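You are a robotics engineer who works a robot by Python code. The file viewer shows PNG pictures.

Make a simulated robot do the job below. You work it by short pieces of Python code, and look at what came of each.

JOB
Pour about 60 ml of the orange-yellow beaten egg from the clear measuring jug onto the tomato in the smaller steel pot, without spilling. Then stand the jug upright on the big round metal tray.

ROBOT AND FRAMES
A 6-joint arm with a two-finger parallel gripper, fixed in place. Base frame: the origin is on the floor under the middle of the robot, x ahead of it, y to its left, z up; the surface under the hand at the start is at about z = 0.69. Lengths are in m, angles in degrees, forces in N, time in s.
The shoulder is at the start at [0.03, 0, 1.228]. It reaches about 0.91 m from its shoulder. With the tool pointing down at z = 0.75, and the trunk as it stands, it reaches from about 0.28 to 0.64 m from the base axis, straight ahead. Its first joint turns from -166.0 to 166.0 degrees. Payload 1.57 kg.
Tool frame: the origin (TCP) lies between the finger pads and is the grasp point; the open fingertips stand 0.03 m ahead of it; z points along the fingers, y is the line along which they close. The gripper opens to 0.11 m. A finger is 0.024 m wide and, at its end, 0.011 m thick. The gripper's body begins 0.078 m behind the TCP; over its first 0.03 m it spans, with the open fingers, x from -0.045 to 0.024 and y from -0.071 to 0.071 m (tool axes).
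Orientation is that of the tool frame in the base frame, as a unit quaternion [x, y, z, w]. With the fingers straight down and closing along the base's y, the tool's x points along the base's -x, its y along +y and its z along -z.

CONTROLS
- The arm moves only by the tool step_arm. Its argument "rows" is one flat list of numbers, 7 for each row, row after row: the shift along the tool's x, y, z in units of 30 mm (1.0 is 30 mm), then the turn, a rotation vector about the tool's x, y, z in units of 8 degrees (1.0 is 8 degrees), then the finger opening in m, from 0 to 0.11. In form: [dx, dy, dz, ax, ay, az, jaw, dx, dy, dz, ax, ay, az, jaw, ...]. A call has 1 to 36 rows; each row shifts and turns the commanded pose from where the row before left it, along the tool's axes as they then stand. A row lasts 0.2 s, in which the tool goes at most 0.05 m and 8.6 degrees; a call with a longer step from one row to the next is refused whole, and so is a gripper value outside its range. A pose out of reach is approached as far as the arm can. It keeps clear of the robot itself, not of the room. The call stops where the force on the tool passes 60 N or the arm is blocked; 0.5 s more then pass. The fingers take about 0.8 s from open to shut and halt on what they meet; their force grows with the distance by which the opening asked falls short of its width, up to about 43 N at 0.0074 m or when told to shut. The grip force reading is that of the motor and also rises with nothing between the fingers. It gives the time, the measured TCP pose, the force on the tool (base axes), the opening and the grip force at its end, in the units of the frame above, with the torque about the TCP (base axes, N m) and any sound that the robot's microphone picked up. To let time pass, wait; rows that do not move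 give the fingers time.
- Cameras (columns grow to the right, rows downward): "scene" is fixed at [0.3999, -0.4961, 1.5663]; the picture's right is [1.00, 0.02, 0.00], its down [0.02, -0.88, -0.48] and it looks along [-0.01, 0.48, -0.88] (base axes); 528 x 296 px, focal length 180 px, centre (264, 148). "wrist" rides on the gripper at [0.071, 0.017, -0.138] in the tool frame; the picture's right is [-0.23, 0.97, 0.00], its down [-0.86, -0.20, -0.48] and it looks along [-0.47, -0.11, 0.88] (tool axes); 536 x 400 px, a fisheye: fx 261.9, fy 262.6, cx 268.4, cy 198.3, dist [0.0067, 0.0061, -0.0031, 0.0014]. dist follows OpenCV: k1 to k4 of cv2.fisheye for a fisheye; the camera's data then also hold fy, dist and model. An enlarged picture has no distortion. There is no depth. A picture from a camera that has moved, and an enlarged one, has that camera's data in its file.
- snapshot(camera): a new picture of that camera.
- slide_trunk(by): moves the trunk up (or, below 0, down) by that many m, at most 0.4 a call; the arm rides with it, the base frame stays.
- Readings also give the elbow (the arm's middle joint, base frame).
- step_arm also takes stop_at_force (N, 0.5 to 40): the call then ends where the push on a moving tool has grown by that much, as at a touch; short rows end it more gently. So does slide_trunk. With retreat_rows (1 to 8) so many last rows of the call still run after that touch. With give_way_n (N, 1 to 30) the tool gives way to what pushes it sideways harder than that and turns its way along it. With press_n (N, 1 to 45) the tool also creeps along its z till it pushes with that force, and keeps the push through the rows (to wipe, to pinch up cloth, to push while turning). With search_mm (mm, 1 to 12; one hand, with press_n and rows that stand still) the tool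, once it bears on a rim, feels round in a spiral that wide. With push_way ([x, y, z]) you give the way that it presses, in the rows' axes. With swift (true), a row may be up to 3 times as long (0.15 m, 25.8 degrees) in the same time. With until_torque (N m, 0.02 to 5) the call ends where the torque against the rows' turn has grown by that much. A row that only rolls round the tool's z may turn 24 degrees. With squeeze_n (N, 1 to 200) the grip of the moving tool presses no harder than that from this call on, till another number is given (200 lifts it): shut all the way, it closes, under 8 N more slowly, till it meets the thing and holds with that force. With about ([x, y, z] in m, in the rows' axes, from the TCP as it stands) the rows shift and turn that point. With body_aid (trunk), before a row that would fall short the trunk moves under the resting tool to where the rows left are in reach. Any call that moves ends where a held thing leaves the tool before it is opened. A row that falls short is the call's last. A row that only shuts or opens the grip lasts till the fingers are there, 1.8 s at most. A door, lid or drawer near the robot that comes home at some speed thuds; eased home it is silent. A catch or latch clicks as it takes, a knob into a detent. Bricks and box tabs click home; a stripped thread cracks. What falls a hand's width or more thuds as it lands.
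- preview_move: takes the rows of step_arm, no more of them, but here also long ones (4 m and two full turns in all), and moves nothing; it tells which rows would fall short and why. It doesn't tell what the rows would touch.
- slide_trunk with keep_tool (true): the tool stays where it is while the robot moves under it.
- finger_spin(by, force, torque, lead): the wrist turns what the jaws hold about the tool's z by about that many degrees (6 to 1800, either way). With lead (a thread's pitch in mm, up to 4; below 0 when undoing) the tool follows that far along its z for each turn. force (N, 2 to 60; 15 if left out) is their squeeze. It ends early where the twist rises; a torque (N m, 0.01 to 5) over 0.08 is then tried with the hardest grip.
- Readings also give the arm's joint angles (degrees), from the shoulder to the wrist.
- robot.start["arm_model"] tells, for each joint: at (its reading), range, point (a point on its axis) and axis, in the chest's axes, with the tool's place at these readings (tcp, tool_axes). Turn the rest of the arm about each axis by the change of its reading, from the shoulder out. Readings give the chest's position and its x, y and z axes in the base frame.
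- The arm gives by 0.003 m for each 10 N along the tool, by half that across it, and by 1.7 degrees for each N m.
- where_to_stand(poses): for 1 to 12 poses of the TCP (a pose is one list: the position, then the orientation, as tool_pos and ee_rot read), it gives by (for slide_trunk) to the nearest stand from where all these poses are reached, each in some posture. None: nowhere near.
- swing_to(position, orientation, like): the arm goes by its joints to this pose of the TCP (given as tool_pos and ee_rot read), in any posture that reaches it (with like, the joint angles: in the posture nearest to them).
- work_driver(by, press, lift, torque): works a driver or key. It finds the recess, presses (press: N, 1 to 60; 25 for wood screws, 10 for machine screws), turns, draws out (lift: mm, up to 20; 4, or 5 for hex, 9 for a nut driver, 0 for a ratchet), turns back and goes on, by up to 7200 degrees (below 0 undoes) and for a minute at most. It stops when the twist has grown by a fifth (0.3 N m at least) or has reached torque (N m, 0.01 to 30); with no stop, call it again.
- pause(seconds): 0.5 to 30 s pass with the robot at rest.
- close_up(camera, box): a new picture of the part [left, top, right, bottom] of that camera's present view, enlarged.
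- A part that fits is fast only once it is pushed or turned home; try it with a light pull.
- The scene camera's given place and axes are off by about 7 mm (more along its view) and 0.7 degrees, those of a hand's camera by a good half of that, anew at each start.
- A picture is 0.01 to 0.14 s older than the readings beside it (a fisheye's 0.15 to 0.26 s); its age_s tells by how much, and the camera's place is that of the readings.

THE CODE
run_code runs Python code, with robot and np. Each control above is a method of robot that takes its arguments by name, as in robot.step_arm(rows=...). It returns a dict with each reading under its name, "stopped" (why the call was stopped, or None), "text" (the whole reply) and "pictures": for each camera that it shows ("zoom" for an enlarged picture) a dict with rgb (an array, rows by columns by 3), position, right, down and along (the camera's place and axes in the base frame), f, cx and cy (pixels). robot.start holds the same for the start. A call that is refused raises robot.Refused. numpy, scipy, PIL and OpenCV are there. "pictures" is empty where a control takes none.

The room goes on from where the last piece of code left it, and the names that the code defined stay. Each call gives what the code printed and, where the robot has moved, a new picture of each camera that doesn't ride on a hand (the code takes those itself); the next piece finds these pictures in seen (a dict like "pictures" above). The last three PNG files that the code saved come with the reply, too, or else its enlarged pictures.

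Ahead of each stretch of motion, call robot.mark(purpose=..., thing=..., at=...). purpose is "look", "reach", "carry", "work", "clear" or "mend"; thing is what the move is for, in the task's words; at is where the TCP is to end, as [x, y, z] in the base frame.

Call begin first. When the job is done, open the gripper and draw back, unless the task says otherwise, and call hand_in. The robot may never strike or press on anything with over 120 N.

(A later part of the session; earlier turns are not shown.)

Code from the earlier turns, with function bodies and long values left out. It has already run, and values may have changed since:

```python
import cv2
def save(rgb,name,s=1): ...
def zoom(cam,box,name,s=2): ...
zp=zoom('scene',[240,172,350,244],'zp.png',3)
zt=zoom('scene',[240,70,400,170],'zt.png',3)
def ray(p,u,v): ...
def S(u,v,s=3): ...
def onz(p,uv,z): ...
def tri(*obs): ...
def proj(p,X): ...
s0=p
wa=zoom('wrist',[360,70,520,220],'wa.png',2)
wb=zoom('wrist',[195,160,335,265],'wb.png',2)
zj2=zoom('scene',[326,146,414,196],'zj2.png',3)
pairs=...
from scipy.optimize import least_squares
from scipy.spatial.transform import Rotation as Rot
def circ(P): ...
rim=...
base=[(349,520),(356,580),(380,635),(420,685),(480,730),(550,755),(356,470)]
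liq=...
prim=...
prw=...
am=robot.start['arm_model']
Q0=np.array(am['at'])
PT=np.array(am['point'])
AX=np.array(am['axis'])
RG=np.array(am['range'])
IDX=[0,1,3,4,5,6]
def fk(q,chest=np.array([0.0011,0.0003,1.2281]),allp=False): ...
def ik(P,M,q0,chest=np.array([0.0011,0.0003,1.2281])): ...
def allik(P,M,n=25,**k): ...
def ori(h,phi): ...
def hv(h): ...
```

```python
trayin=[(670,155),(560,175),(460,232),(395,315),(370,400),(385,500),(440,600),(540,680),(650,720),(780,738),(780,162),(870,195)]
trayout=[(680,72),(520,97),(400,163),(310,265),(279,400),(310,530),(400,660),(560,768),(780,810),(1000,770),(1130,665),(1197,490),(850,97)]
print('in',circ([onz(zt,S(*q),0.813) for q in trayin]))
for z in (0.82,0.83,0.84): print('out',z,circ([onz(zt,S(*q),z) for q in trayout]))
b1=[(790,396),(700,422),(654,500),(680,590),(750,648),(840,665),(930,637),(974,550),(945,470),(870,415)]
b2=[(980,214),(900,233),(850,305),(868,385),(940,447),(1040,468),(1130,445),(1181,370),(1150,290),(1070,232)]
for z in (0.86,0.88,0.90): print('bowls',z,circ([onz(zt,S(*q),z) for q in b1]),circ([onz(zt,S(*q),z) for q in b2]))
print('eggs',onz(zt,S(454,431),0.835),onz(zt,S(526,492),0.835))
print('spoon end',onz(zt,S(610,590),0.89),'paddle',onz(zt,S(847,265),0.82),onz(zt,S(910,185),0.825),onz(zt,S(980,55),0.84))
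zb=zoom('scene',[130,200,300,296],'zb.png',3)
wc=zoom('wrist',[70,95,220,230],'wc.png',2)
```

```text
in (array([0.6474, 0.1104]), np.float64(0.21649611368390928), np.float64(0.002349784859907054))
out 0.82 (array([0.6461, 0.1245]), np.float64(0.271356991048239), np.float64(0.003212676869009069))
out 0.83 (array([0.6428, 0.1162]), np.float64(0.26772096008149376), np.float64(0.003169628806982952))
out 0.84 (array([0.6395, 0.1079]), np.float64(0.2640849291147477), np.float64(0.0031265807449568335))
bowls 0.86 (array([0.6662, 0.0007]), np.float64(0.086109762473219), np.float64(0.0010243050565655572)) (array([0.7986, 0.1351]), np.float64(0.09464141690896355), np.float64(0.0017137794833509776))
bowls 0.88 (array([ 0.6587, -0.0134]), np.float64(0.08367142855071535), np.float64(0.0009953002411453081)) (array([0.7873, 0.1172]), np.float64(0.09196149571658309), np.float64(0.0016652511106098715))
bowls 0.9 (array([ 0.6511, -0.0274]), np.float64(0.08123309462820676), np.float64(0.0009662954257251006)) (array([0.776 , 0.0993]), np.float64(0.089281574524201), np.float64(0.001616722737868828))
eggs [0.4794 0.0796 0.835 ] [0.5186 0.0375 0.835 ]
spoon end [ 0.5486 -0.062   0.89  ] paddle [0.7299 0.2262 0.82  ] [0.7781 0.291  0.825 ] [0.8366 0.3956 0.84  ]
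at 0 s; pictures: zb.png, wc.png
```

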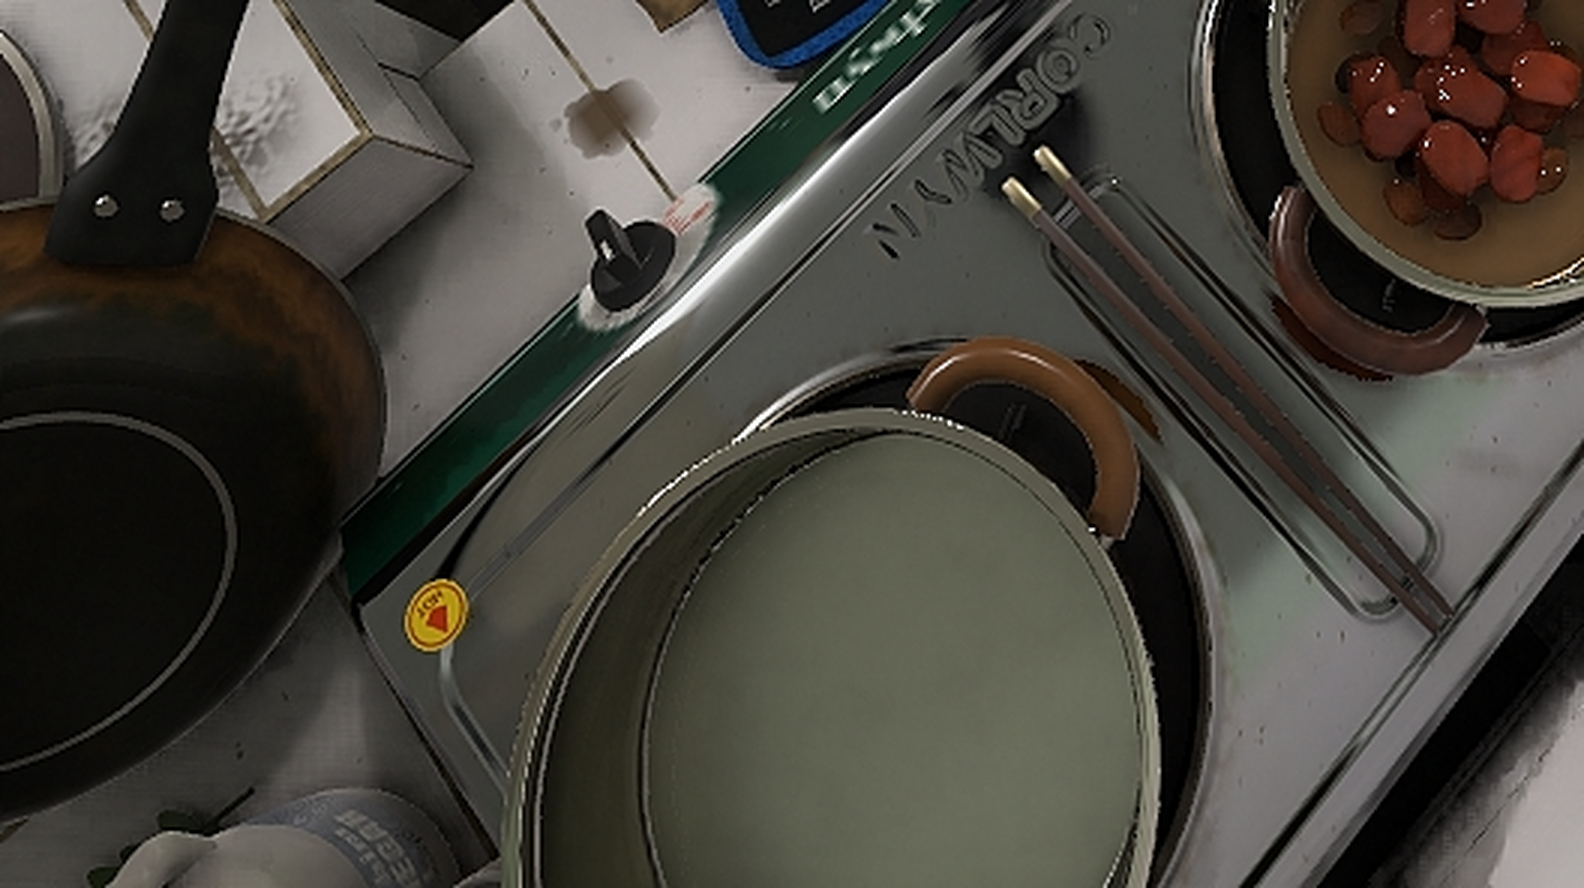

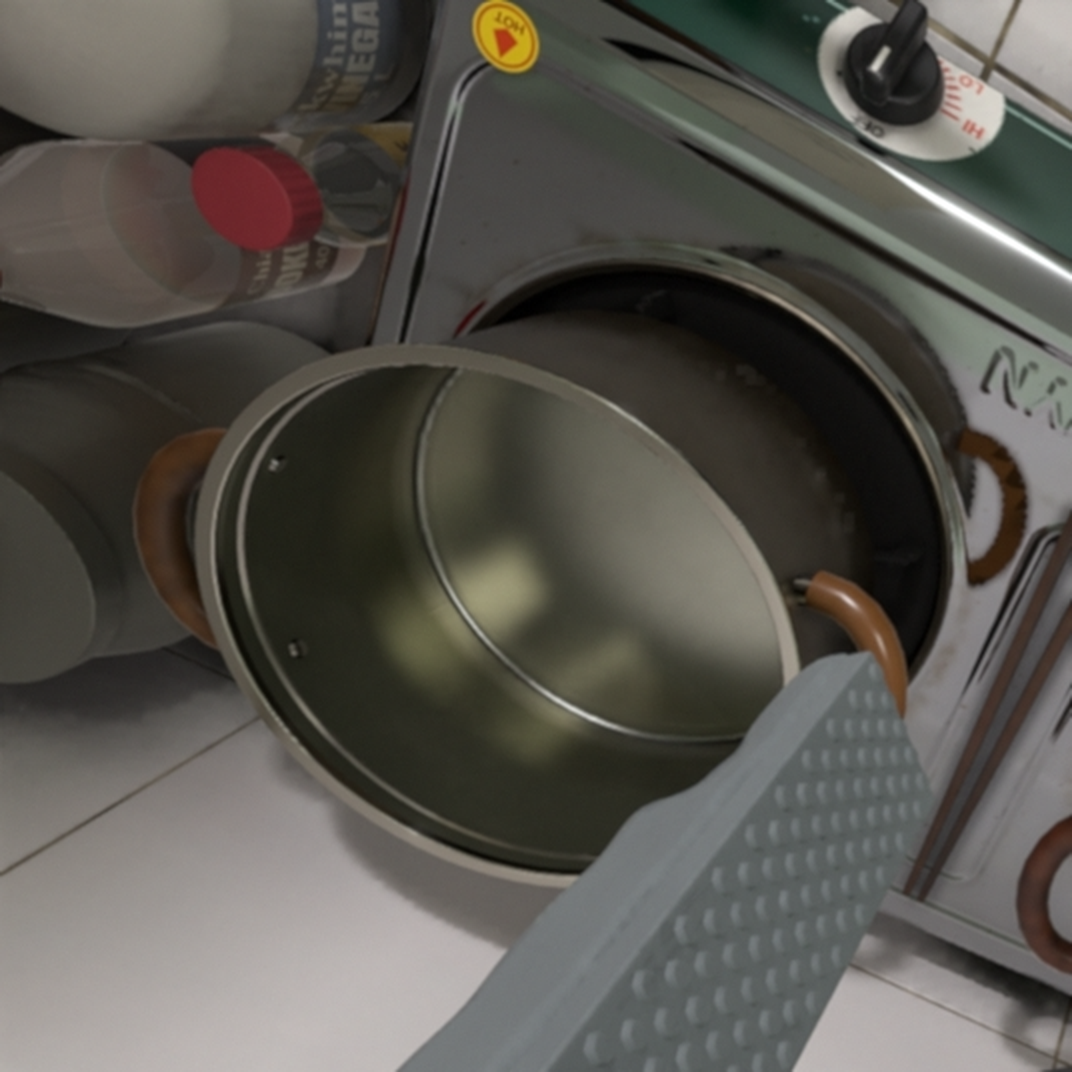

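```python
st=robot.start
def pose(r): return np.array(r['tool_pos'],float),Rot.from_quat(r['ee_rot']).as_matrix()
def mkrows(P0,M0,poses,jaws):
    rows=[];P,M=P0,M0
    if np.isscalar(jaws): jaws=[jaws]*len(poses)
    for (Pn,Mn),j in zip(poses,jaws):
        rows+=list(M.T@(Pn-P)/0.03)+list(np.degrees(Rot.from_matrix(M.T@Mn).as_rotvec())/8)+[float(j)]
        P,M=Pn,Mn
    a=np.array(rows).reshape(-1,7)
    print('rows',len(a),'max step mm',(np.linalg.norm(a[:,:3],axis=1)*30).max().round(1),'deg',(np.linalg.norm(a[:,3:6],axis=1)*8).max().round(2))
    return [float(x) for x in rows]
def ease(n,a=0.25):
    t=(np.arange(n)+.5)/n;v=np.minimum(1,np.minimum(t,1-t)/a);v=np.sin(v*np.pi/2);return np.cumsum(v)/v.sum()
def slerp(M0,M1,s): return M0@Rot.from_rotvec(s*Rot.from_matrix(M0.T@M1).as_rotvec()).as_matrix()
def show(r): print({k:v for k,v in r.items() if k not in('pictures','text','chest axes')})
M1=ori(-46,30);H0=np.array([0.735,-0.285,0.905]);P1=H0-0.17*M1[:,2]
q1,e=ik(P1,M1,[5,55,0,95,-125,50,-50]);print(P1,q1,e)
P0,M0=pose(st)
ss=ease(26)
poses=[];q=Q0
for s in ss:
    Pj,Mj=fk(Q0+(q1-Q0)*s)
    poses.append((Pj,Mj))
for i in range(0,26,3): print(poses[i][0],poses[i][1][:,2])
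rows=mkrows(P0,M0,poses,np.interp(ss,[0,.3,.9,1],[.11,.11,.034,.034]))
print(robot.preview_move(rows=rows)['text'])
```

```text
[ 0.6327 -0.1791  0.99  ] [   3.5326   55.6423    0.      102.3957 -138.7086   52.8928  -34.7518] 3.655080609243759e-10
[ 0.2402 -0.3033  1.2081] [-0.0102 -0.0044 -0.9999]
[ 0.2394 -0.3184  1.1892] [-0.1415 -0.0797 -0.9867]
[ 0.2536 -0.3474  1.1654] [-0.297  -0.2592 -0.919 ]
[ 0.2938 -0.374   1.1468] [-0.3395 -0.481  -0.8083]
[ 0.3593 -0.3851  1.1283] [-0.2497 -0.6835 -0.686 ]
[ 0.4423 -0.3694  1.1039] [-0.049  -0.8135 -0.5795]
[ 0.5292 -0.3201  1.069 ] [ 0.2149 -0.8328 -0.5102]
[ 0.6003 -0.2416  1.024 ] [ 0.4676 -0.736  -0.4896]
[ 0.6309 -0.1836  0.9924] [ 0.5935 -0.6317 -0.4988]
rows 26 max step mm 39.4 deg 7.28
every row is in reach
at 0 s; pictures: scene
```

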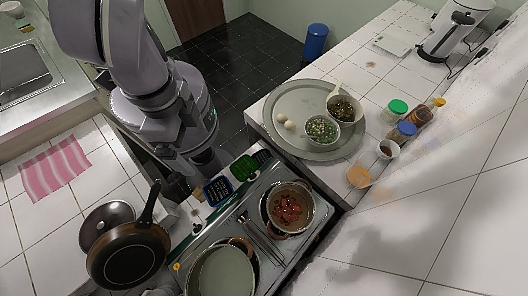

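```python
robot.mark(purpose='reach',thing='clear measuring jug',at=[float(x) for x in P1])
st=robot.step_arm(rows=rows);show(st)
print(st['pictures'].keys())
w1=robot.snapshot(camera='wrist')['pictures']['wrist'];save(w1['rgb'],'w1.png',2)
st1=st
```

```text
{'stopped': None, 'clock': 5.7, 'tool_pos': [0.6332, -0.1792, 0.9913], 'ee_rot': [0.797, -0.336, 0.46, 0.199], 'wrist_force': [0.1, 0.9, 0.4], 'moment': [-0.02, -0.02, 0.02], 'finger_gap': 0.0337, 'finger_force': 0.0, 'joint angles': [3.5, 55.8, 0.0, 102.0, -138.3, 52.9, -35.5], 'elbow': [0.3332, -0.018, 1.3906], "joints allow a turn about the tool's z of": [200.0, -130.0], 'trunk travel left (down, up)': [-0.222, 0.368], 'chest position': [0.0012, 0.0004, 1.2281]}
dict_keys([])
at 6 s; pictures: scene, w1.png
```

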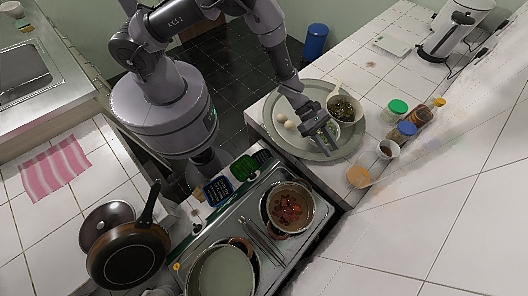

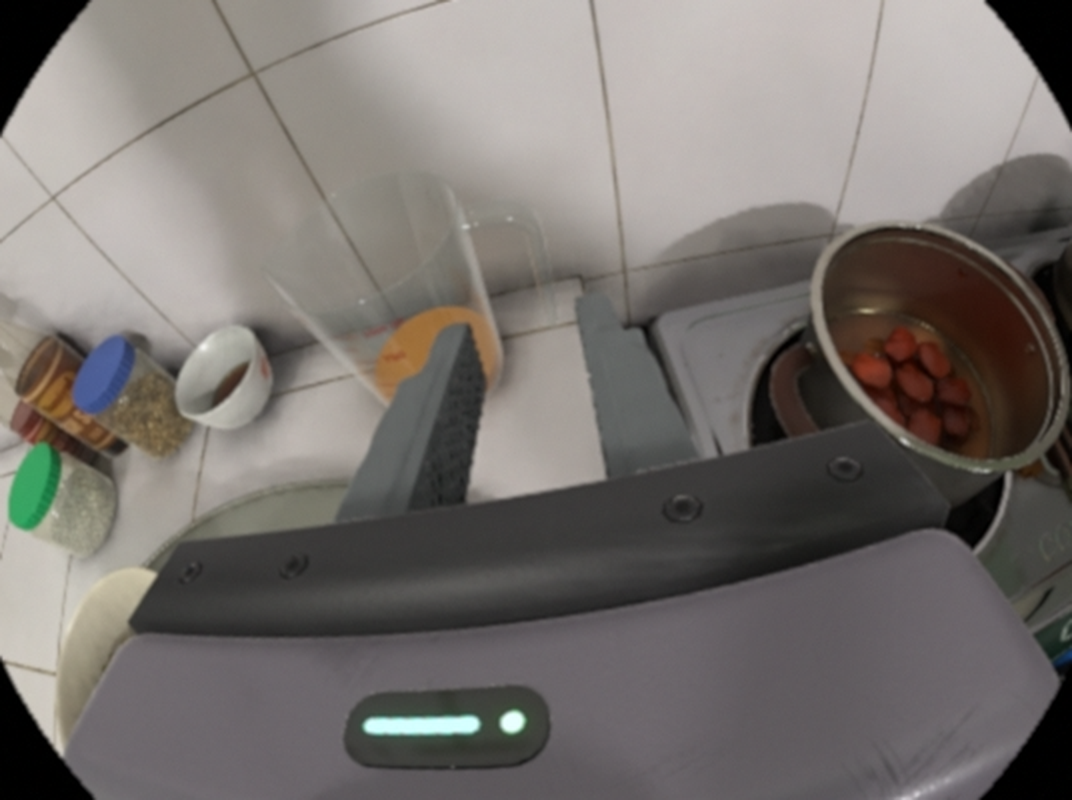

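```python
def enh(rgb,name,s=2,lo=None,hi=None):
    a=np.asarray(rgb).astype(np.uint8);lab=cv2.cvtColor(a,cv2.COLOR_RGB2LAB)
    lab[...,0]=cv2.createCLAHE(5,(4,4)).apply(lab[...,0]);save(cv2.cvtColor(lab,cv2.COLOR_LAB2RGB),name,s)
w1j=zoom('wrist',[125,70,295,220],'w1j.png',2);enh(w1j['rgb'],'w1j.png')
w1h=zoom('wrist',[215,85,305,175],'w1h.png',2);enh(w1h['rgb'],'w1h.png')
w1s=zoom('wrist',[155,120,245,210],'w1s.png',2)
for z in (w1j,w1h,w1s): print({k:v for k,v in z.items() if k!='rgb'})
```

```text
{'position': array([ 0.562 , -0.1293,  1.1228]), 'right': array([-0.7814, -0.5942, -0.1905]), 'down': array([-0.4425,  0.743 , -0.502 ]), 'along': array([ 0.4399, -0.3079, -0.8436]), 'f': 688.4, 'cx': 459.6, 'cy': 441.3, 'age_s': 0.186}
{'position': array([ 0.562 , -0.1293,  1.1228]), 'right': array([-0.7814, -0.5942, -0.1905]), 'down': array([-0.4425,  0.743 , -0.502 ]), 'along': array([ 0.4399, -0.3079, -0.8436]), 'f': 1420.8, 'cx': 317.8, 'cy': 662.3, 'age_s': 0.186}
{'position': array([ 0.562 , -0.1293,  1.1228]), 'right': array([-0.7814, -0.5942, -0.1905]), 'down': array([-0.4425,  0.743 , -0.502 ]), 'along': array([ 0.4399, -0.3079, -0.8436]), 'f': 1384.7, 'cx': 659.8, 'cy': 461.9, 'age_s': 0.186}
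at 6 s; pictures: w1j.png, w1h.png, w1s.png
```

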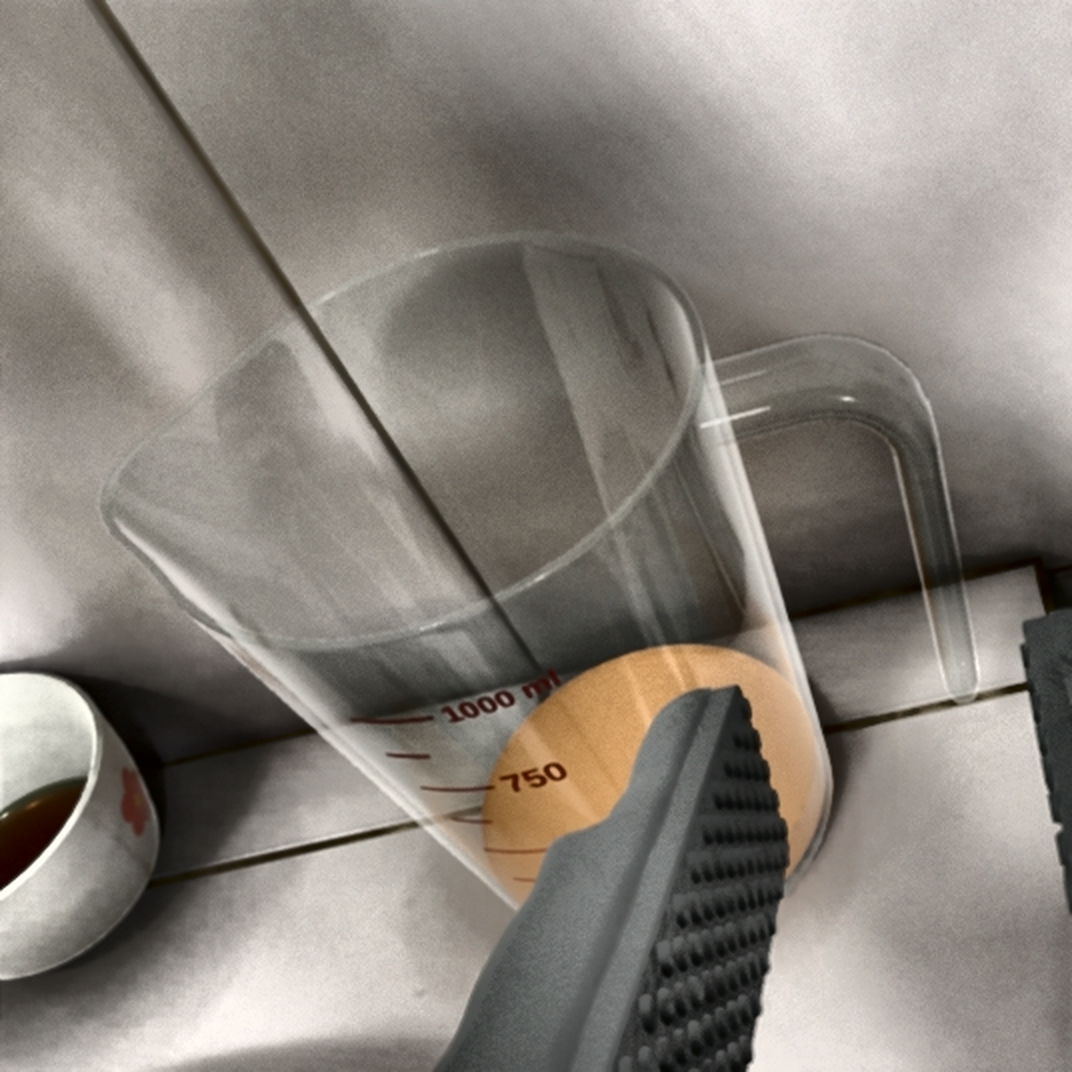

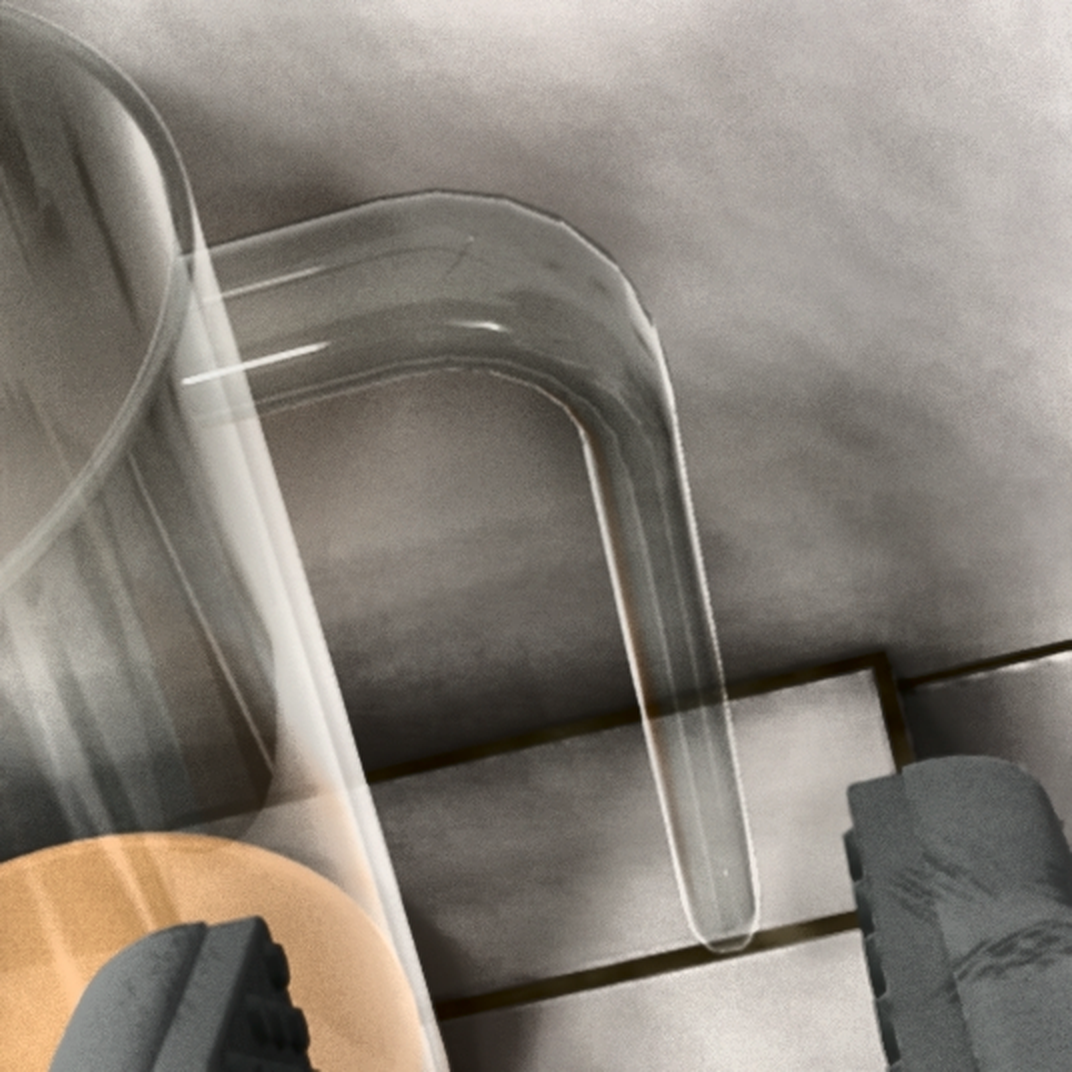

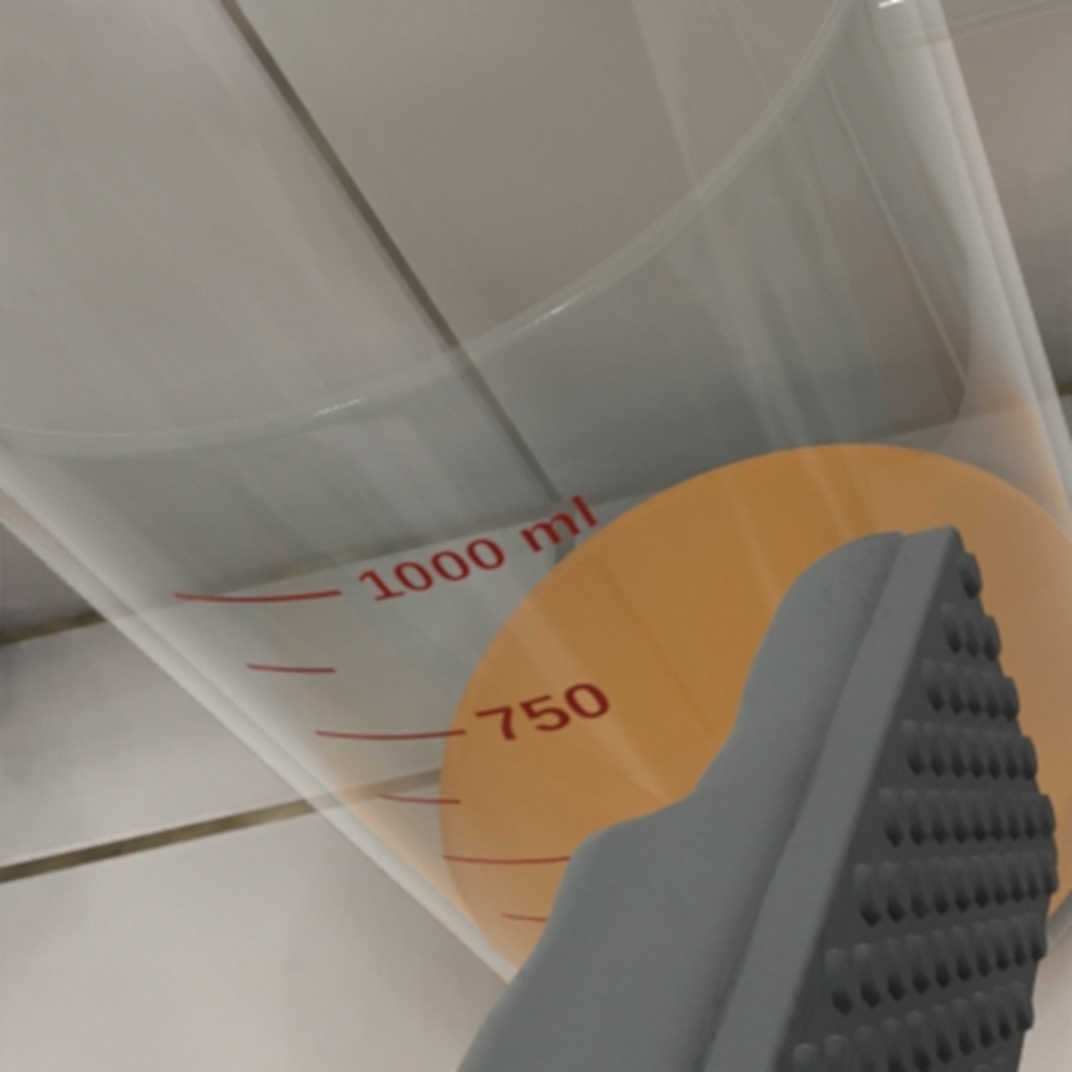

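```python
w1p=zoom('wrist',[395,105,536,245],'w1p.png',2)
zg=zoom('scene',[278,115,366,165],'zg.png',3)
zc=zoom('scene',[300,175,388,225],'zc.png',3)
```

```text
at 6 s; pictures: w1p.png, zg.png, zc.png
```

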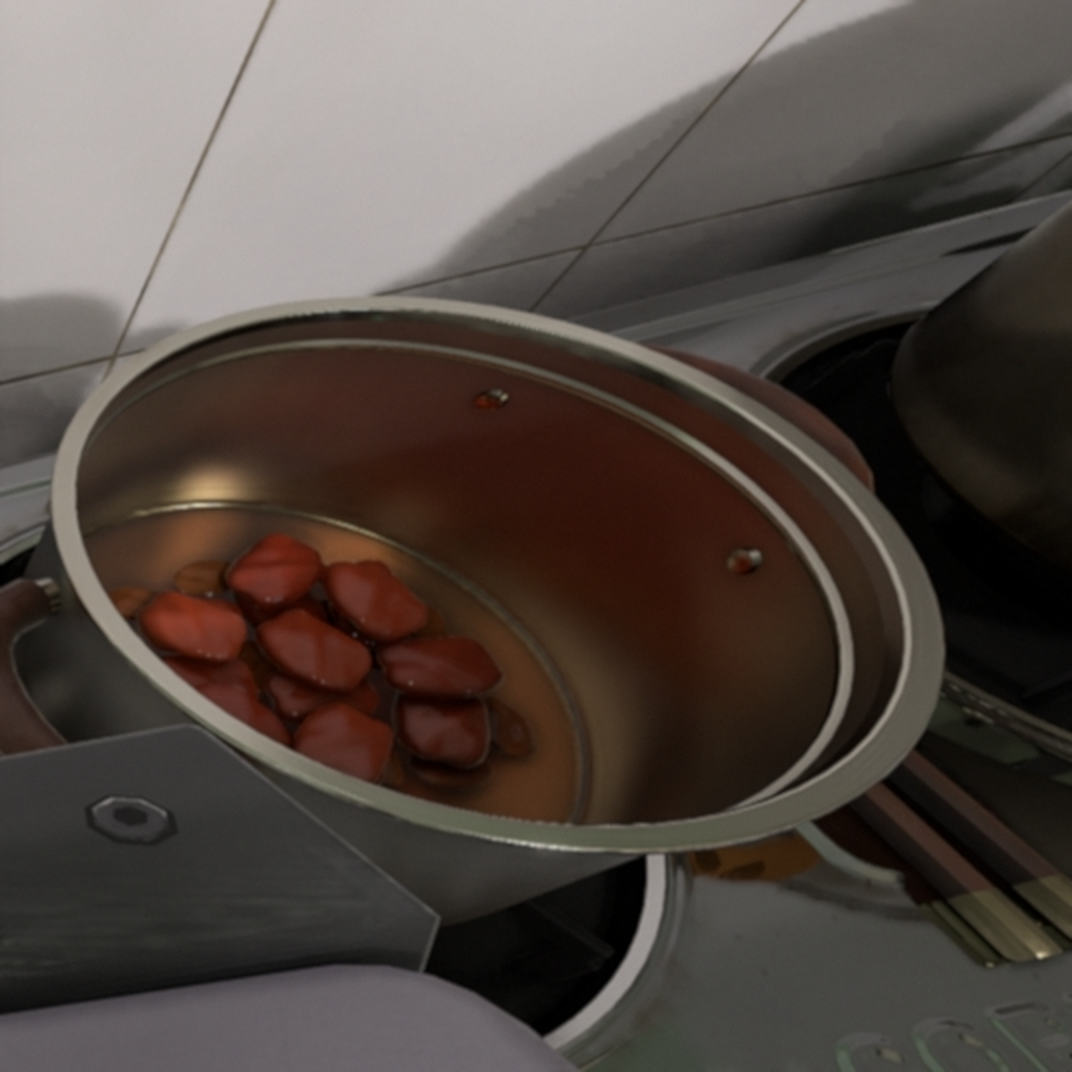

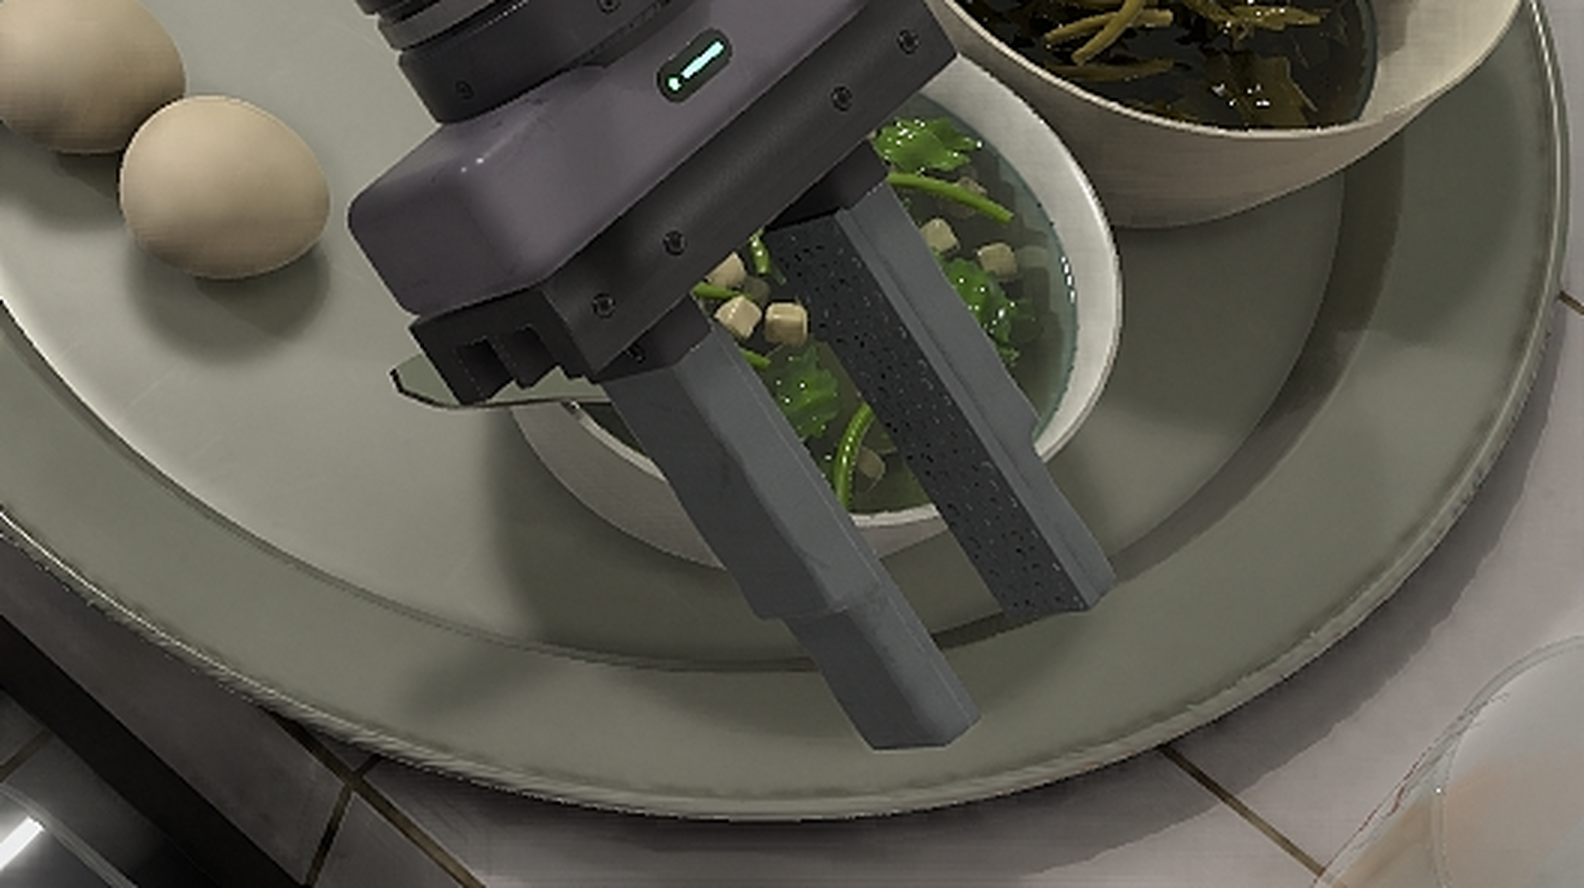

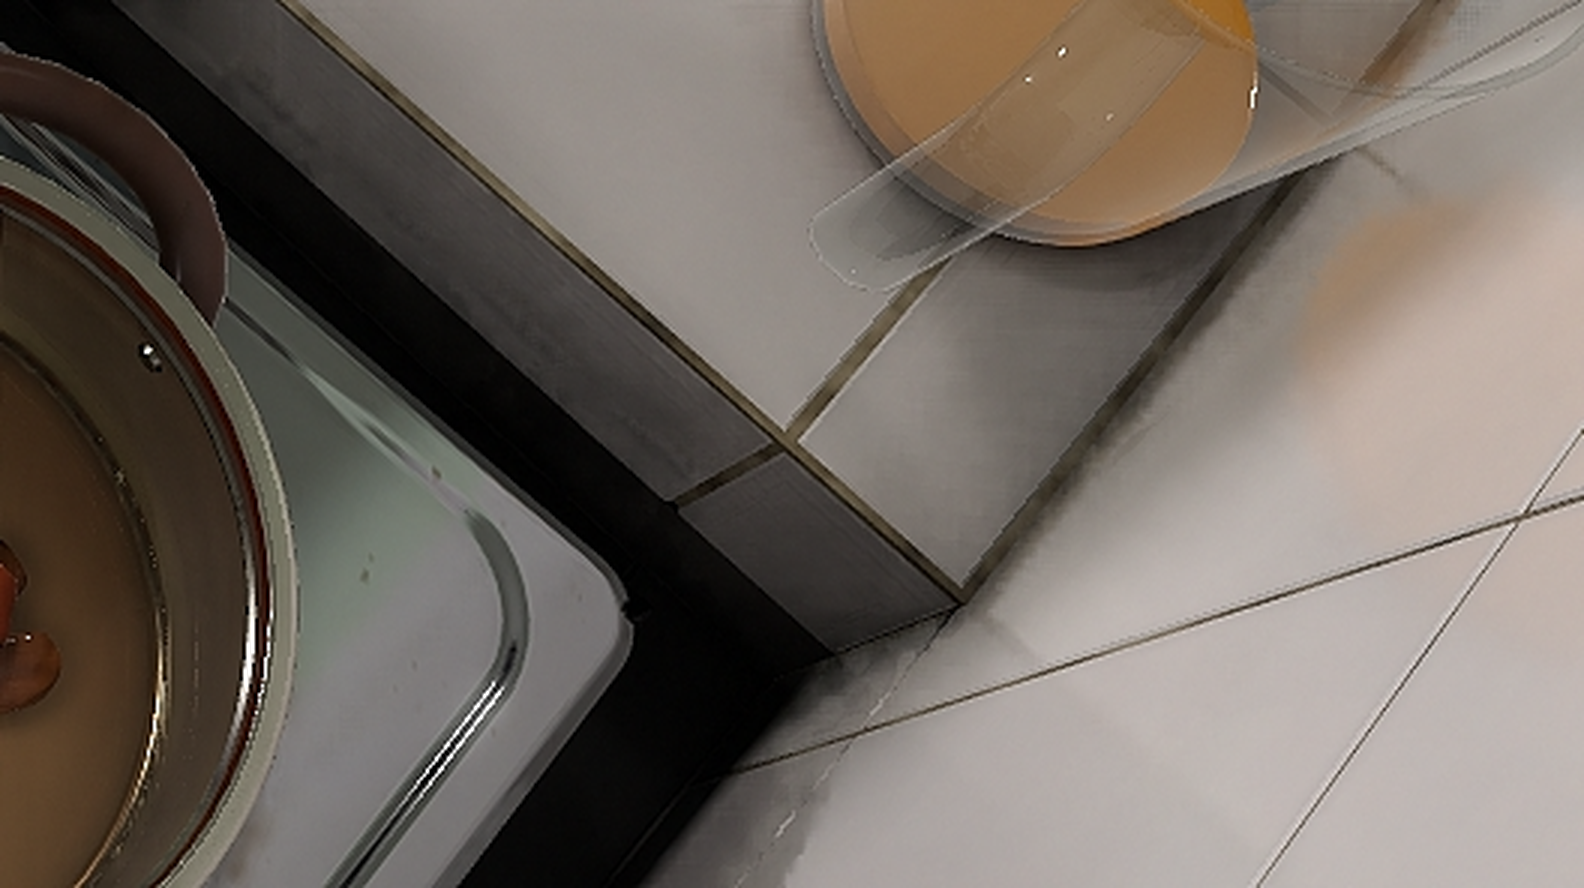

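```python
def isscene(p): return np.linalg.norm(np.array(p['position'])-s0['position'])<1e-3
CAL=np.zeros(12)
def C(p,cal=None):
    cal=CAL if cal is None else cal
    c=cal[:6] if isscene(p) else cal[6:]
    B=np.c_[p['right'],p['down'],p['along']];B2=B@Rot.from_rotvec(c[3:]).as_matrix()
    q=dict(p);q['position']=p['position']+B@c[:3];q['right'],q['down'],q['along']=B2.T;return q
PA,MA=pose(st1)
# more exact tool axes from the wrist camera data is not known; use quaternion
pts={k:list(v) for k,v in pairs.items() if k not in('chop1','stain','chop2')}
pts['tom'].append((w1p,S(193,626,2)));pts['tomc'].append((w1p,S(313,652,2)))
pts['chop2b'].append((w1p,S(970,897,2)));pts['chop1b'].append((w1p,S(1035,882,2)))
pts['wc']=[(zc,S(961,588)),(w1h,S(871,668,2))]
pts['wx']=[(zc,S(852,738)),(w1,S(624,272,2))]
pts['hot']=[(zb,S(436,615)),(wc,S(505,36,2))]
pts['led']=[(zg,S(674,83)),(w1,S(513,721,2))]
pts['rivet']=[(wb,S(251,696,2)),(w1p,S(491,399,2))]
sig={'tom':.002,'tomc':.002,'egg':.0015,'chop1b':.0015,'chop2b':.0015,'wx':.0012,'rivet':.001}
oncounter=['corner','grout1','grout2','grout3','cross','wc']
names=list(pts);X0=np.array([tri(*pts[k])[0] for k in names])
pr1=[(51,495),(70,425),(130,360),(220,316),(370,296),(520,310),(660,353),(800,430),(900,530),(944,650),(915,745),(830,812),(700,845),(560,850),(420,828),(280,775),(150,680),(80,590)]
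jr1=[(330,293),(420,254),(530,232),(610,242),(670,277),(700,330),(704,385),(688,435),(655,482),(605,535),(540,581),(470,612),(400,637),(320,650),(270,648)]
circs={'pot':([(zp,S(*q)) for q in prim]+[(wb,S(*q,2)) for q in prw]+[(w1p,S(*q,2)) for q in pr1],[.497,-.37,.895,.09]),
 'jrim':([(zj2,S(*q)) for q in rim[1:-1]]+[(w1j,S(*q,2)) for q in jr1[1:-1]],[.8,-.225,.958,.06])}
scr=[((603,304),(843,468)),((674,241),(683,508)),((842,98),(293,565)),((908,40),(190,573))]
def miss(p,uv,X,cal):
    o,d=ray(C(p,cal),*uv);return np.cross(X-o,d)
def res(x,det=False):
    cal=x[:12];X=x[12:12+3*len(names)].reshape(-1,3);k=12+3*len(names);cs=x[k:k+8].reshape(2,4);zc_,sx,sz,y1,y2,fx,fy=x[k+8:]
    R={}
    R['prior']=cal/np.array([.005,.005,.008]+[.009]*3+[.003]*3+[.005]*3)
    for n,Xi in zip(names,X):
        R[n]=np.concatenate([miss(p,uv,Xi,cal) for p,uv in pts[n]])/sig.get(n,.0008)
        if n in oncounter: R[n]=np.r_[R[n],(Xi[2]-zc_)/.001]
    for n,c in zip(circs,cs):
        R[n]=np.array([np.linalg.norm(onz(C(p,cal),uv,c[2])[:2]-c[:2])-c[3] for p,uv in circs[n][0]])/.001
    R['scr']=np.concatenate([np.r_[miss(zg,S(*a),PA+MA@[sx,y,sz],cal),miss(w1,S(*b,2),PA+MA@[sx,y,sz],cal)] for (a,b),y in zip(scr,[y1,y2,-y2,-y1])])/.0006
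    R['fin']=np.r_[miss(zg,S(1087,607),PA+MA@[fx,-fy,.03],cal),miss(w1j,S(738,687,2),PA+MA@[fx,-fy,.03],cal),miss(zg,S(1007,618),PA+MA@[-fx,-fy,.03],cal),miss(zg,S(979,718),PA+MA@[fx,fy,.03],cal),miss(w1h,S(848,785,2),PA+MA@[fx,fy,.03],cal)]/.0007
    return R if det else np.concatenate(list(R.values()))
x0=np.r_[np.zeros(12),X0.ravel(),circs['pot'][1],circs['jrim'][1],.81,.02,-.085,.05,.028,.008,.018]
sol=least_squares(res,x0,loss='soft_l1',x_scale=.01,max_nfev=30);x=sol.x;CAL=x[:12].copy()
print(CAL[:3],np.degrees(CAL[3:6]),CAL[6:9],np.degrees(CAL[9:]))
for n,X in zip(names,x[12:12+3*len(names)].reshape(-1,3)): print(n,X)
print(x[12+3*len(names):])
print({k:round(float(np.abs(v).max()),1) for k,v in res(x,True).items()})
```

```text
[0.0026 0.0013 0.0039] [-1.0162  0.1635 -0.3158] [0.0018 0.0019 0.0084] [ 0.1721 -0.0362 -0.0109]
corner [0.2809 0.1295 0.7939]
grout1 [0.3726 0.0383 0.794 ]
grout2 [0.3963 0.2448 0.7942]
grout3 [0.54   0.3885 0.7938]
cross [0.7737 0.4384 0.7939]
egg [0.4843 0.069  0.819 ]
chop1b [ 0.3146 -0.4263  0.7856]
chop2b [ 0.3267 -0.4129  0.7862]
tom [ 0.5299 -0.3718  0.8242]
tomc [ 0.4976 -0.3802  0.8236]
wc [ 0.7704 -0.3601  0.7945]
wx [ 0.7452 -0.3917  0.7847]
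hot [ 0.0924 -0.5768  0.7848]
led [ 0.5701 -0.1221  1.0685]
rivet [ 0.492  -0.4577  0.8675]
[ 0.5006 -0.3743  0.8926  0.0894  0.8103 -0.2292  0.9435  0.0604  0.794   0.0239 -0.0882  0.0463  0.0254  0.0114  0.0181]
{'prior': 2.8, 'corner': 0.3, 'grout1': 1.9, 'grout2': 0.3, 'grout3': 0.5, 'cross': 0.5, 'egg': 0.2, 'chop1b': 1.1, 'chop2b': 1.0, 'tom': 0.6, 'tomc': 0.6, 'wc': 0.5, 'wx': 1.3, 'hot': 0.8, 'led': 0.0, 'rivet': 0.0, 'pot': 1.5, 'jrim': 1.2, 'scr': 0.6, 'fin': 0.9}
at 6 s; pictures: none, as the robot has not moved
```

```python
ZC=0.794;JC=np.array([0.8103,-0.2292,ZC]);POT=np.array([0.5006,-0.3743,0.8926])
cz=C(zj2);cj=C(w1j);ch=C(w1h);cs_=C(w1s);cc=C(zc)
print('spout',tri((cz,S(1062,127)),(cj,S(101,497,2))))
print('handle end',tri((cc,S(832,268)),(ch,S(726,925,2))))
print('root near',tri((cz,S(652,485)),(ch,S(185,408,2))),'far',tri((cz,S(742,553)),(ch,S(178,256,2))))
def pol(X): d=X-JC;return np.array([np.hypot(d[0],d[1]),np.degrees(np.arctan2(d[1],d[0])),d[2]])
print('spout outline')
for q in [(900,85),(960,95),(1010,105),(1040,114),(1062,127),(1085,152),(1100,185),(1125,255),(1150,315)]: print(pol(onz(cz,S(*q),.9435)))
print()
for q in [(290,315),(230,360),(170,413),(125,455),(106,480),(100,505),(108,530),(140,566),(190,612),(230,637)]: print(pol(onz(cj,S(*q,2),.9435)))
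# liquid circle
lw=[(850,443),(760,452),(680,480),(600,526),(530,588),(470,672),(443,750),(441,810),(930,454),(1000,482),(1060,527)]
def f(c): return np.array([np.linalg.norm(onz(p_,uv,c[2])[:2]-c[:2])-c[3] for p_,uv in [(cz,S(*q)) for q in liq]+[(cs_,S(*q,2)) for q in lw]])
s_=least_squares(f,[.81,-.229,.815,.049]);print('liq',s_.x,np.abs(s_.fun).max())
print('base',[circ([onz(cz,S(*q),z) for q in base]) for z in (.794,.797)])
for q in [(700,870),(870,675),(1150,290)]: print('wall',onz(cz,S(*q),ZC))
```

```text
spout (array([ 0.8634, -0.1794,  0.9436]), [5.034665809866606e-05, 5.034665809884818e-05])
handle end (array([ 0.7421, -0.2935,  0.8238]), [0.0005110084253984728, 0.0005110084253984704])
root near (array([ 0.7622, -0.2593,  0.9323]), [1.612160508284467e-05, 1.6121605082798984e-05]) far (array([ 0.776 , -0.2744,  0.9345]), [4.37640535825821e-05, 4.376405358281883e-05])
spout outline
[ 0.0628 70.68    0.1495]
[ 0.0661 59.8411  0.1495]
[ 0.07   51.7012  0.1495]
[ 0.0723 47.0323  0.1495]
[ 0.0729 43.1787  0.1495]
[ 0.0715 37.9507  0.1495]
[ 0.0678 32.2549  0.1495]
[ 0.0611 18.9367  0.1495]
[0.0592 5.9248 0.1495]

[ 0.0609 -9.4484  0.1495]
[0.062  6.5352 0.1495]
[ 0.0657 22.6298  0.1495]
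[ 0.071  33.2722  0.1495]
[ 0.073  39.0244  0.1495]
[ 0.0725 45.1445  0.1495]
[ 0.0695 52.3567  0.1495]
[ 0.0633 65.8071  0.1495]
[ 0.0603 85.8622  0.1495]
[ 0.0607 98.8011  0.1495]
liq [ 0.8109 -0.2288  0.8136  0.0497] 0.000595103804091876
base [(array([ 0.8103, -0.2294]), np.float64(0.049454877731414056), np.float64(0.00025395870652306123)), (array([ 0.8088, -0.2304]), np.float64(0.04926176671554178), np.float64(0.00025296705057216624))]
wall [ 0.8303 -0.3047  0.794 ]
wall [ 0.8836 -0.2556  0.794 ]
wall [ 0.9841 -0.1502  0.794 ]
at 6 s; pictures: none, as the robot has not moved
```

```python
HS=42.7;es=hv(HS);en=hv(HS+90)
def onplane(p,uv,X,n):
    o,d=ray(p,*uv);return o+d*((X-o)@n)/(d@n)
def jl(X): d=X-JC;return np.array([d@es,d@en,d[2]])
for nm,qs in {'inner':[(583,450),(612,570),(645,720),(672,850),(686,920)],'outer':[(672,410),(700,560),(728,720),(750,850),(759,910)],'body':[(260,420),(320,620),(370,790),(410,920)]}.items():
    for q in qs: print(nm,jl(onplane(ch,S(*q,2),JC,en)))
# handle side edges in scene picture
for q in [(815,214),(880,172),(940,135),(885,289),(950,256),(1010,220)]: print('side',jl(onplane(cc,S(*q),JC-0.096*es,es)))
# scale marks on cone
def oncone(p,uv,r0,k):
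    o,d=ray(p,*uv);t=np.linspace(.1,.45,7000);X=o+t[:,None]*d-JC
    g=np.hypot(X[:,0],X[:,1])-(r0+k*X[:,2]);i=np.argmax(g<0);return X[i]+JC
# silhouettes -> outer cone
sil=[(cs_,S(*q,2)) for q in [(100,617),(200,706),(312,804),(420,900),(505,975)]]+[(ch,S(*q,2)) for q in [(260,420),(320,620),(370,790),(410,920),(438,1012)]]+[(cz,S(*q)) for q in [(400,401),(470,322),(540,243),(750,720),(830,690),(900,660),(1000,619)]]
def fs(c):
    out=[]
    for p_,uv in sil:
        o,d=ray(p_,*uv);t=np.linspace(.1,1.1,5000);X=o+t[:,None]*d-JC
        out.append((np.hypot(X[:,0]-c[2],X[:,1]-c[3])-(c[0]+c[1]*X[:,2])).min())
    return np.array(out)
s_=least_squares(fs,[.049,.07,0,0],x_scale=.01);print(s_.x,s_.fun*1000);r0o,ko=s_.x[:2]
marks={1000:(300,597),875:(300,670),750:(420,736),625:(430,801),500:(520,862),375:(530,918)}
for v,q in marks.items(): print(v,pol(oncone(cs_,S(*q,2),r0o+.0002,ko)))
```

```text
inner [-0.0917  0.      0.1134]
inner [-0.0913 -0.      0.096 ]
inner [-0.0904 -0.      0.0717]
inner [-0.0893  0.      0.048 ]
inner [-0.0886  0.      0.0341]
outer [-0.1018 -0.      0.1161]
outer [-0.1011 -0.      0.0947]
outer [-0.1     0.      0.0688]
outer [-0.0988 -0.      0.0451]
outer [-0.0981 -0.      0.0332]
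body [-0.0599 -0.      0.1264]
body [-0.058  -0.      0.0978]
body [-0.0559 -0.      0.0695]
body [-0.0543  0.      0.0448]
side [-0.096   0.0114  0.0471]
side [-0.096   0.011   0.0817]
side [-0.096   0.0104  0.1106]
side [-0.096  -0.0102  0.043 ]
side [-0.096  -0.0113  0.0746]
side [-0.096  -0.0112  0.1033]
[0.0507 0.0665 0.0002 0.0002] [ 0.4212  0.3235  0.0514 -0.1033 -0.2953  0.1767  0.1376 -0.0217  0.0655  0.0927 -0.0629 -0.172  -0.2708  0.0708  0.3107 -0.1948 -0.5296]
1000 [  0.0593 124.3973   0.1261]
875 [  0.0584 116.7996   0.1127]
750 [  0.0575 123.2484   0.0992]
625 [  0.0565 116.7657   0.0848]
500 [  0.0556 120.7699   0.0704]
375 [  0.0545 114.1529   0.0552]
at 6 s; pictures: none, as the robot has not moved
```

```python
cg=C(zg);cw=C(w1)
for a,b in [((590,372),(872,422)),((957,55),(180,542))]:
    X,e=tri((cg,S(*a)),(cw,S(*b,2)));print('rail corner',MA.T@(X-PA),e)
for i in range(2):
    r=robot.pause(seconds=3);print(r['wrist_force'],r['moment'])
print(r['text'])
st=r
# grip pose: closing axis normal to the strap (leans 2.2 deg)
Mg=Rot.from_rotvec(en*np.radians(-2.2)).as_matrix()@ori(HS-90,30)
Hc=JC-0.0957*es+[0,0,0.085]
Pg=Hc-0.006*Mg[:,2]
print(Pg,Mg, 'strap dir . y',(np.array([0,0,1])-0.038*es)@Mg[:,1])
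print('corner',pol(Pg+Mg@[0.024,-0.057,-0.078]),pol(Pg+Mg@[0.024,-0.062,-0.095]))
P0,M0=pose(st)
Pm=Pg-0.07*Mg[:,2]
ss=ease(14,0.4);L=np.linalg.norm(Pg-P0);poses=[]
for s in ss:
    b=min(1,s/0.55);b=b*b*(3-2*b)
    line=Pg-(1-s)*L*Mg[:,2];off=(P0-(Pg-L*Mg[:,2]))*(1-b)
    poses.append((line+off,slerp(M0,Mg,b)))
rows=mkrows(P0,M0,poses,0.026)
print(robot.preview_move(rows=rows)['text'])
```

```text
rail corner [ 0.0225  0.056  -0.0795] [0.00020804227102733138, 0.00020804227102714322]
rail corner [ 0.0236 -0.0549 -0.0794] [0.0005426536577693005, 0.0005426536577694146]
[0.6, -0.6, -0.7] [0.03, -0.02, 0.0]
[-0.2, -0.6, -0.4] [-0.01, -0.03, 0.03]
clock: 11.7
tool_pos: [0.633, -0.1796, 0.9915]
ee_rot: [0.798, -0.336, 0.459, 0.197]
wrist_force: [-0.2, -0.6, -0.4]
mean force: [-0.1, -0.05, 0.06]
moment: [-0.01, -0.03, 0.03]
finger_gap: 0.0337
finger_force: 0.0
joint angles: [3.5, 55.7, 0.0, 102.1, -138.3, 52.8, -35.5]
elbow: [0.3323, -0.0188, 1.3932]
trunk travel left (down, up): [-0.222, 0.368]
chest position: [0.0011, 0.0003, 1.2281]
chest axes: [[1.0, 0.0, 0.0], [0.0, 1.0, 0.0], [0.0, 0.0, 1.0]]
[ 0.7364 -0.2904  0.882 ] [[ 0.3146 -0.7344  0.6014]
 [-0.39   -0.6777 -0.6234]
 [ 0.8654 -0.0384 -0.4996]] strap dir . y -0.0004158182639163663
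corner [  0.0734 166.8155   0.1499] [  0.0838 158.4995   0.1586]
rows 14 max step mm 19.1 deg 0.75
every row is in reach
at 12 s; pictures: scene
```

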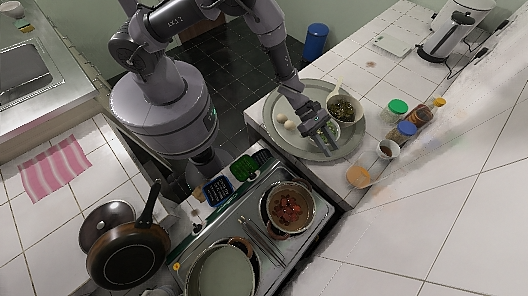

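```python
r=robot.pause(seconds=15);tare=np.array(r['mean force']);print(tare)
robot.mark(purpose='reach',thing='clear measuring jug',at=[float(x) for x in Pg])
st=robot.step_arm(rows=rows);show(st)
P,M=pose(st);print(M.T@(P-Pg),np.degrees(Rot.from_matrix(Mg.T@M).as_rotvec()))
w2=zoom('wrist',[130,40,370,270],'w2.png',2)
z2=zoom('scene',[318,142,406,196],'z2.png',3)
```

```text
[0.   0.04 0.  ]
{'stopped': None, 'clock': 29.7, 'tool_pos': [0.736, -0.291, 0.882], 'ee_rot': [0.788, -0.356, 0.468, 0.185], 'wrist_force': [-1.1, 0.3, 0.5], 'moment': [-0.01, -0.02, 0.02], 'finger_gap': 0.0259, 'finger_force': 0.1, 'joint angles': [13.9, 85.1, 0.0, 55.1, -127.8, 36.5, -47.0], 'elbow': [0.3655, -0.0811, 1.219], "joints allow a turn about the tool's z of": [220.0, -120.0], 'trunk travel left (down, up)': [-0.222, 0.368], 'chest position': [0.0011, 0.0003, 1.2281]}
[0.0001 0.0007 0.0002] [0.1465 0.3673 0.1295]
at 30 s; pictures: scene, w2.png, z2.png
```

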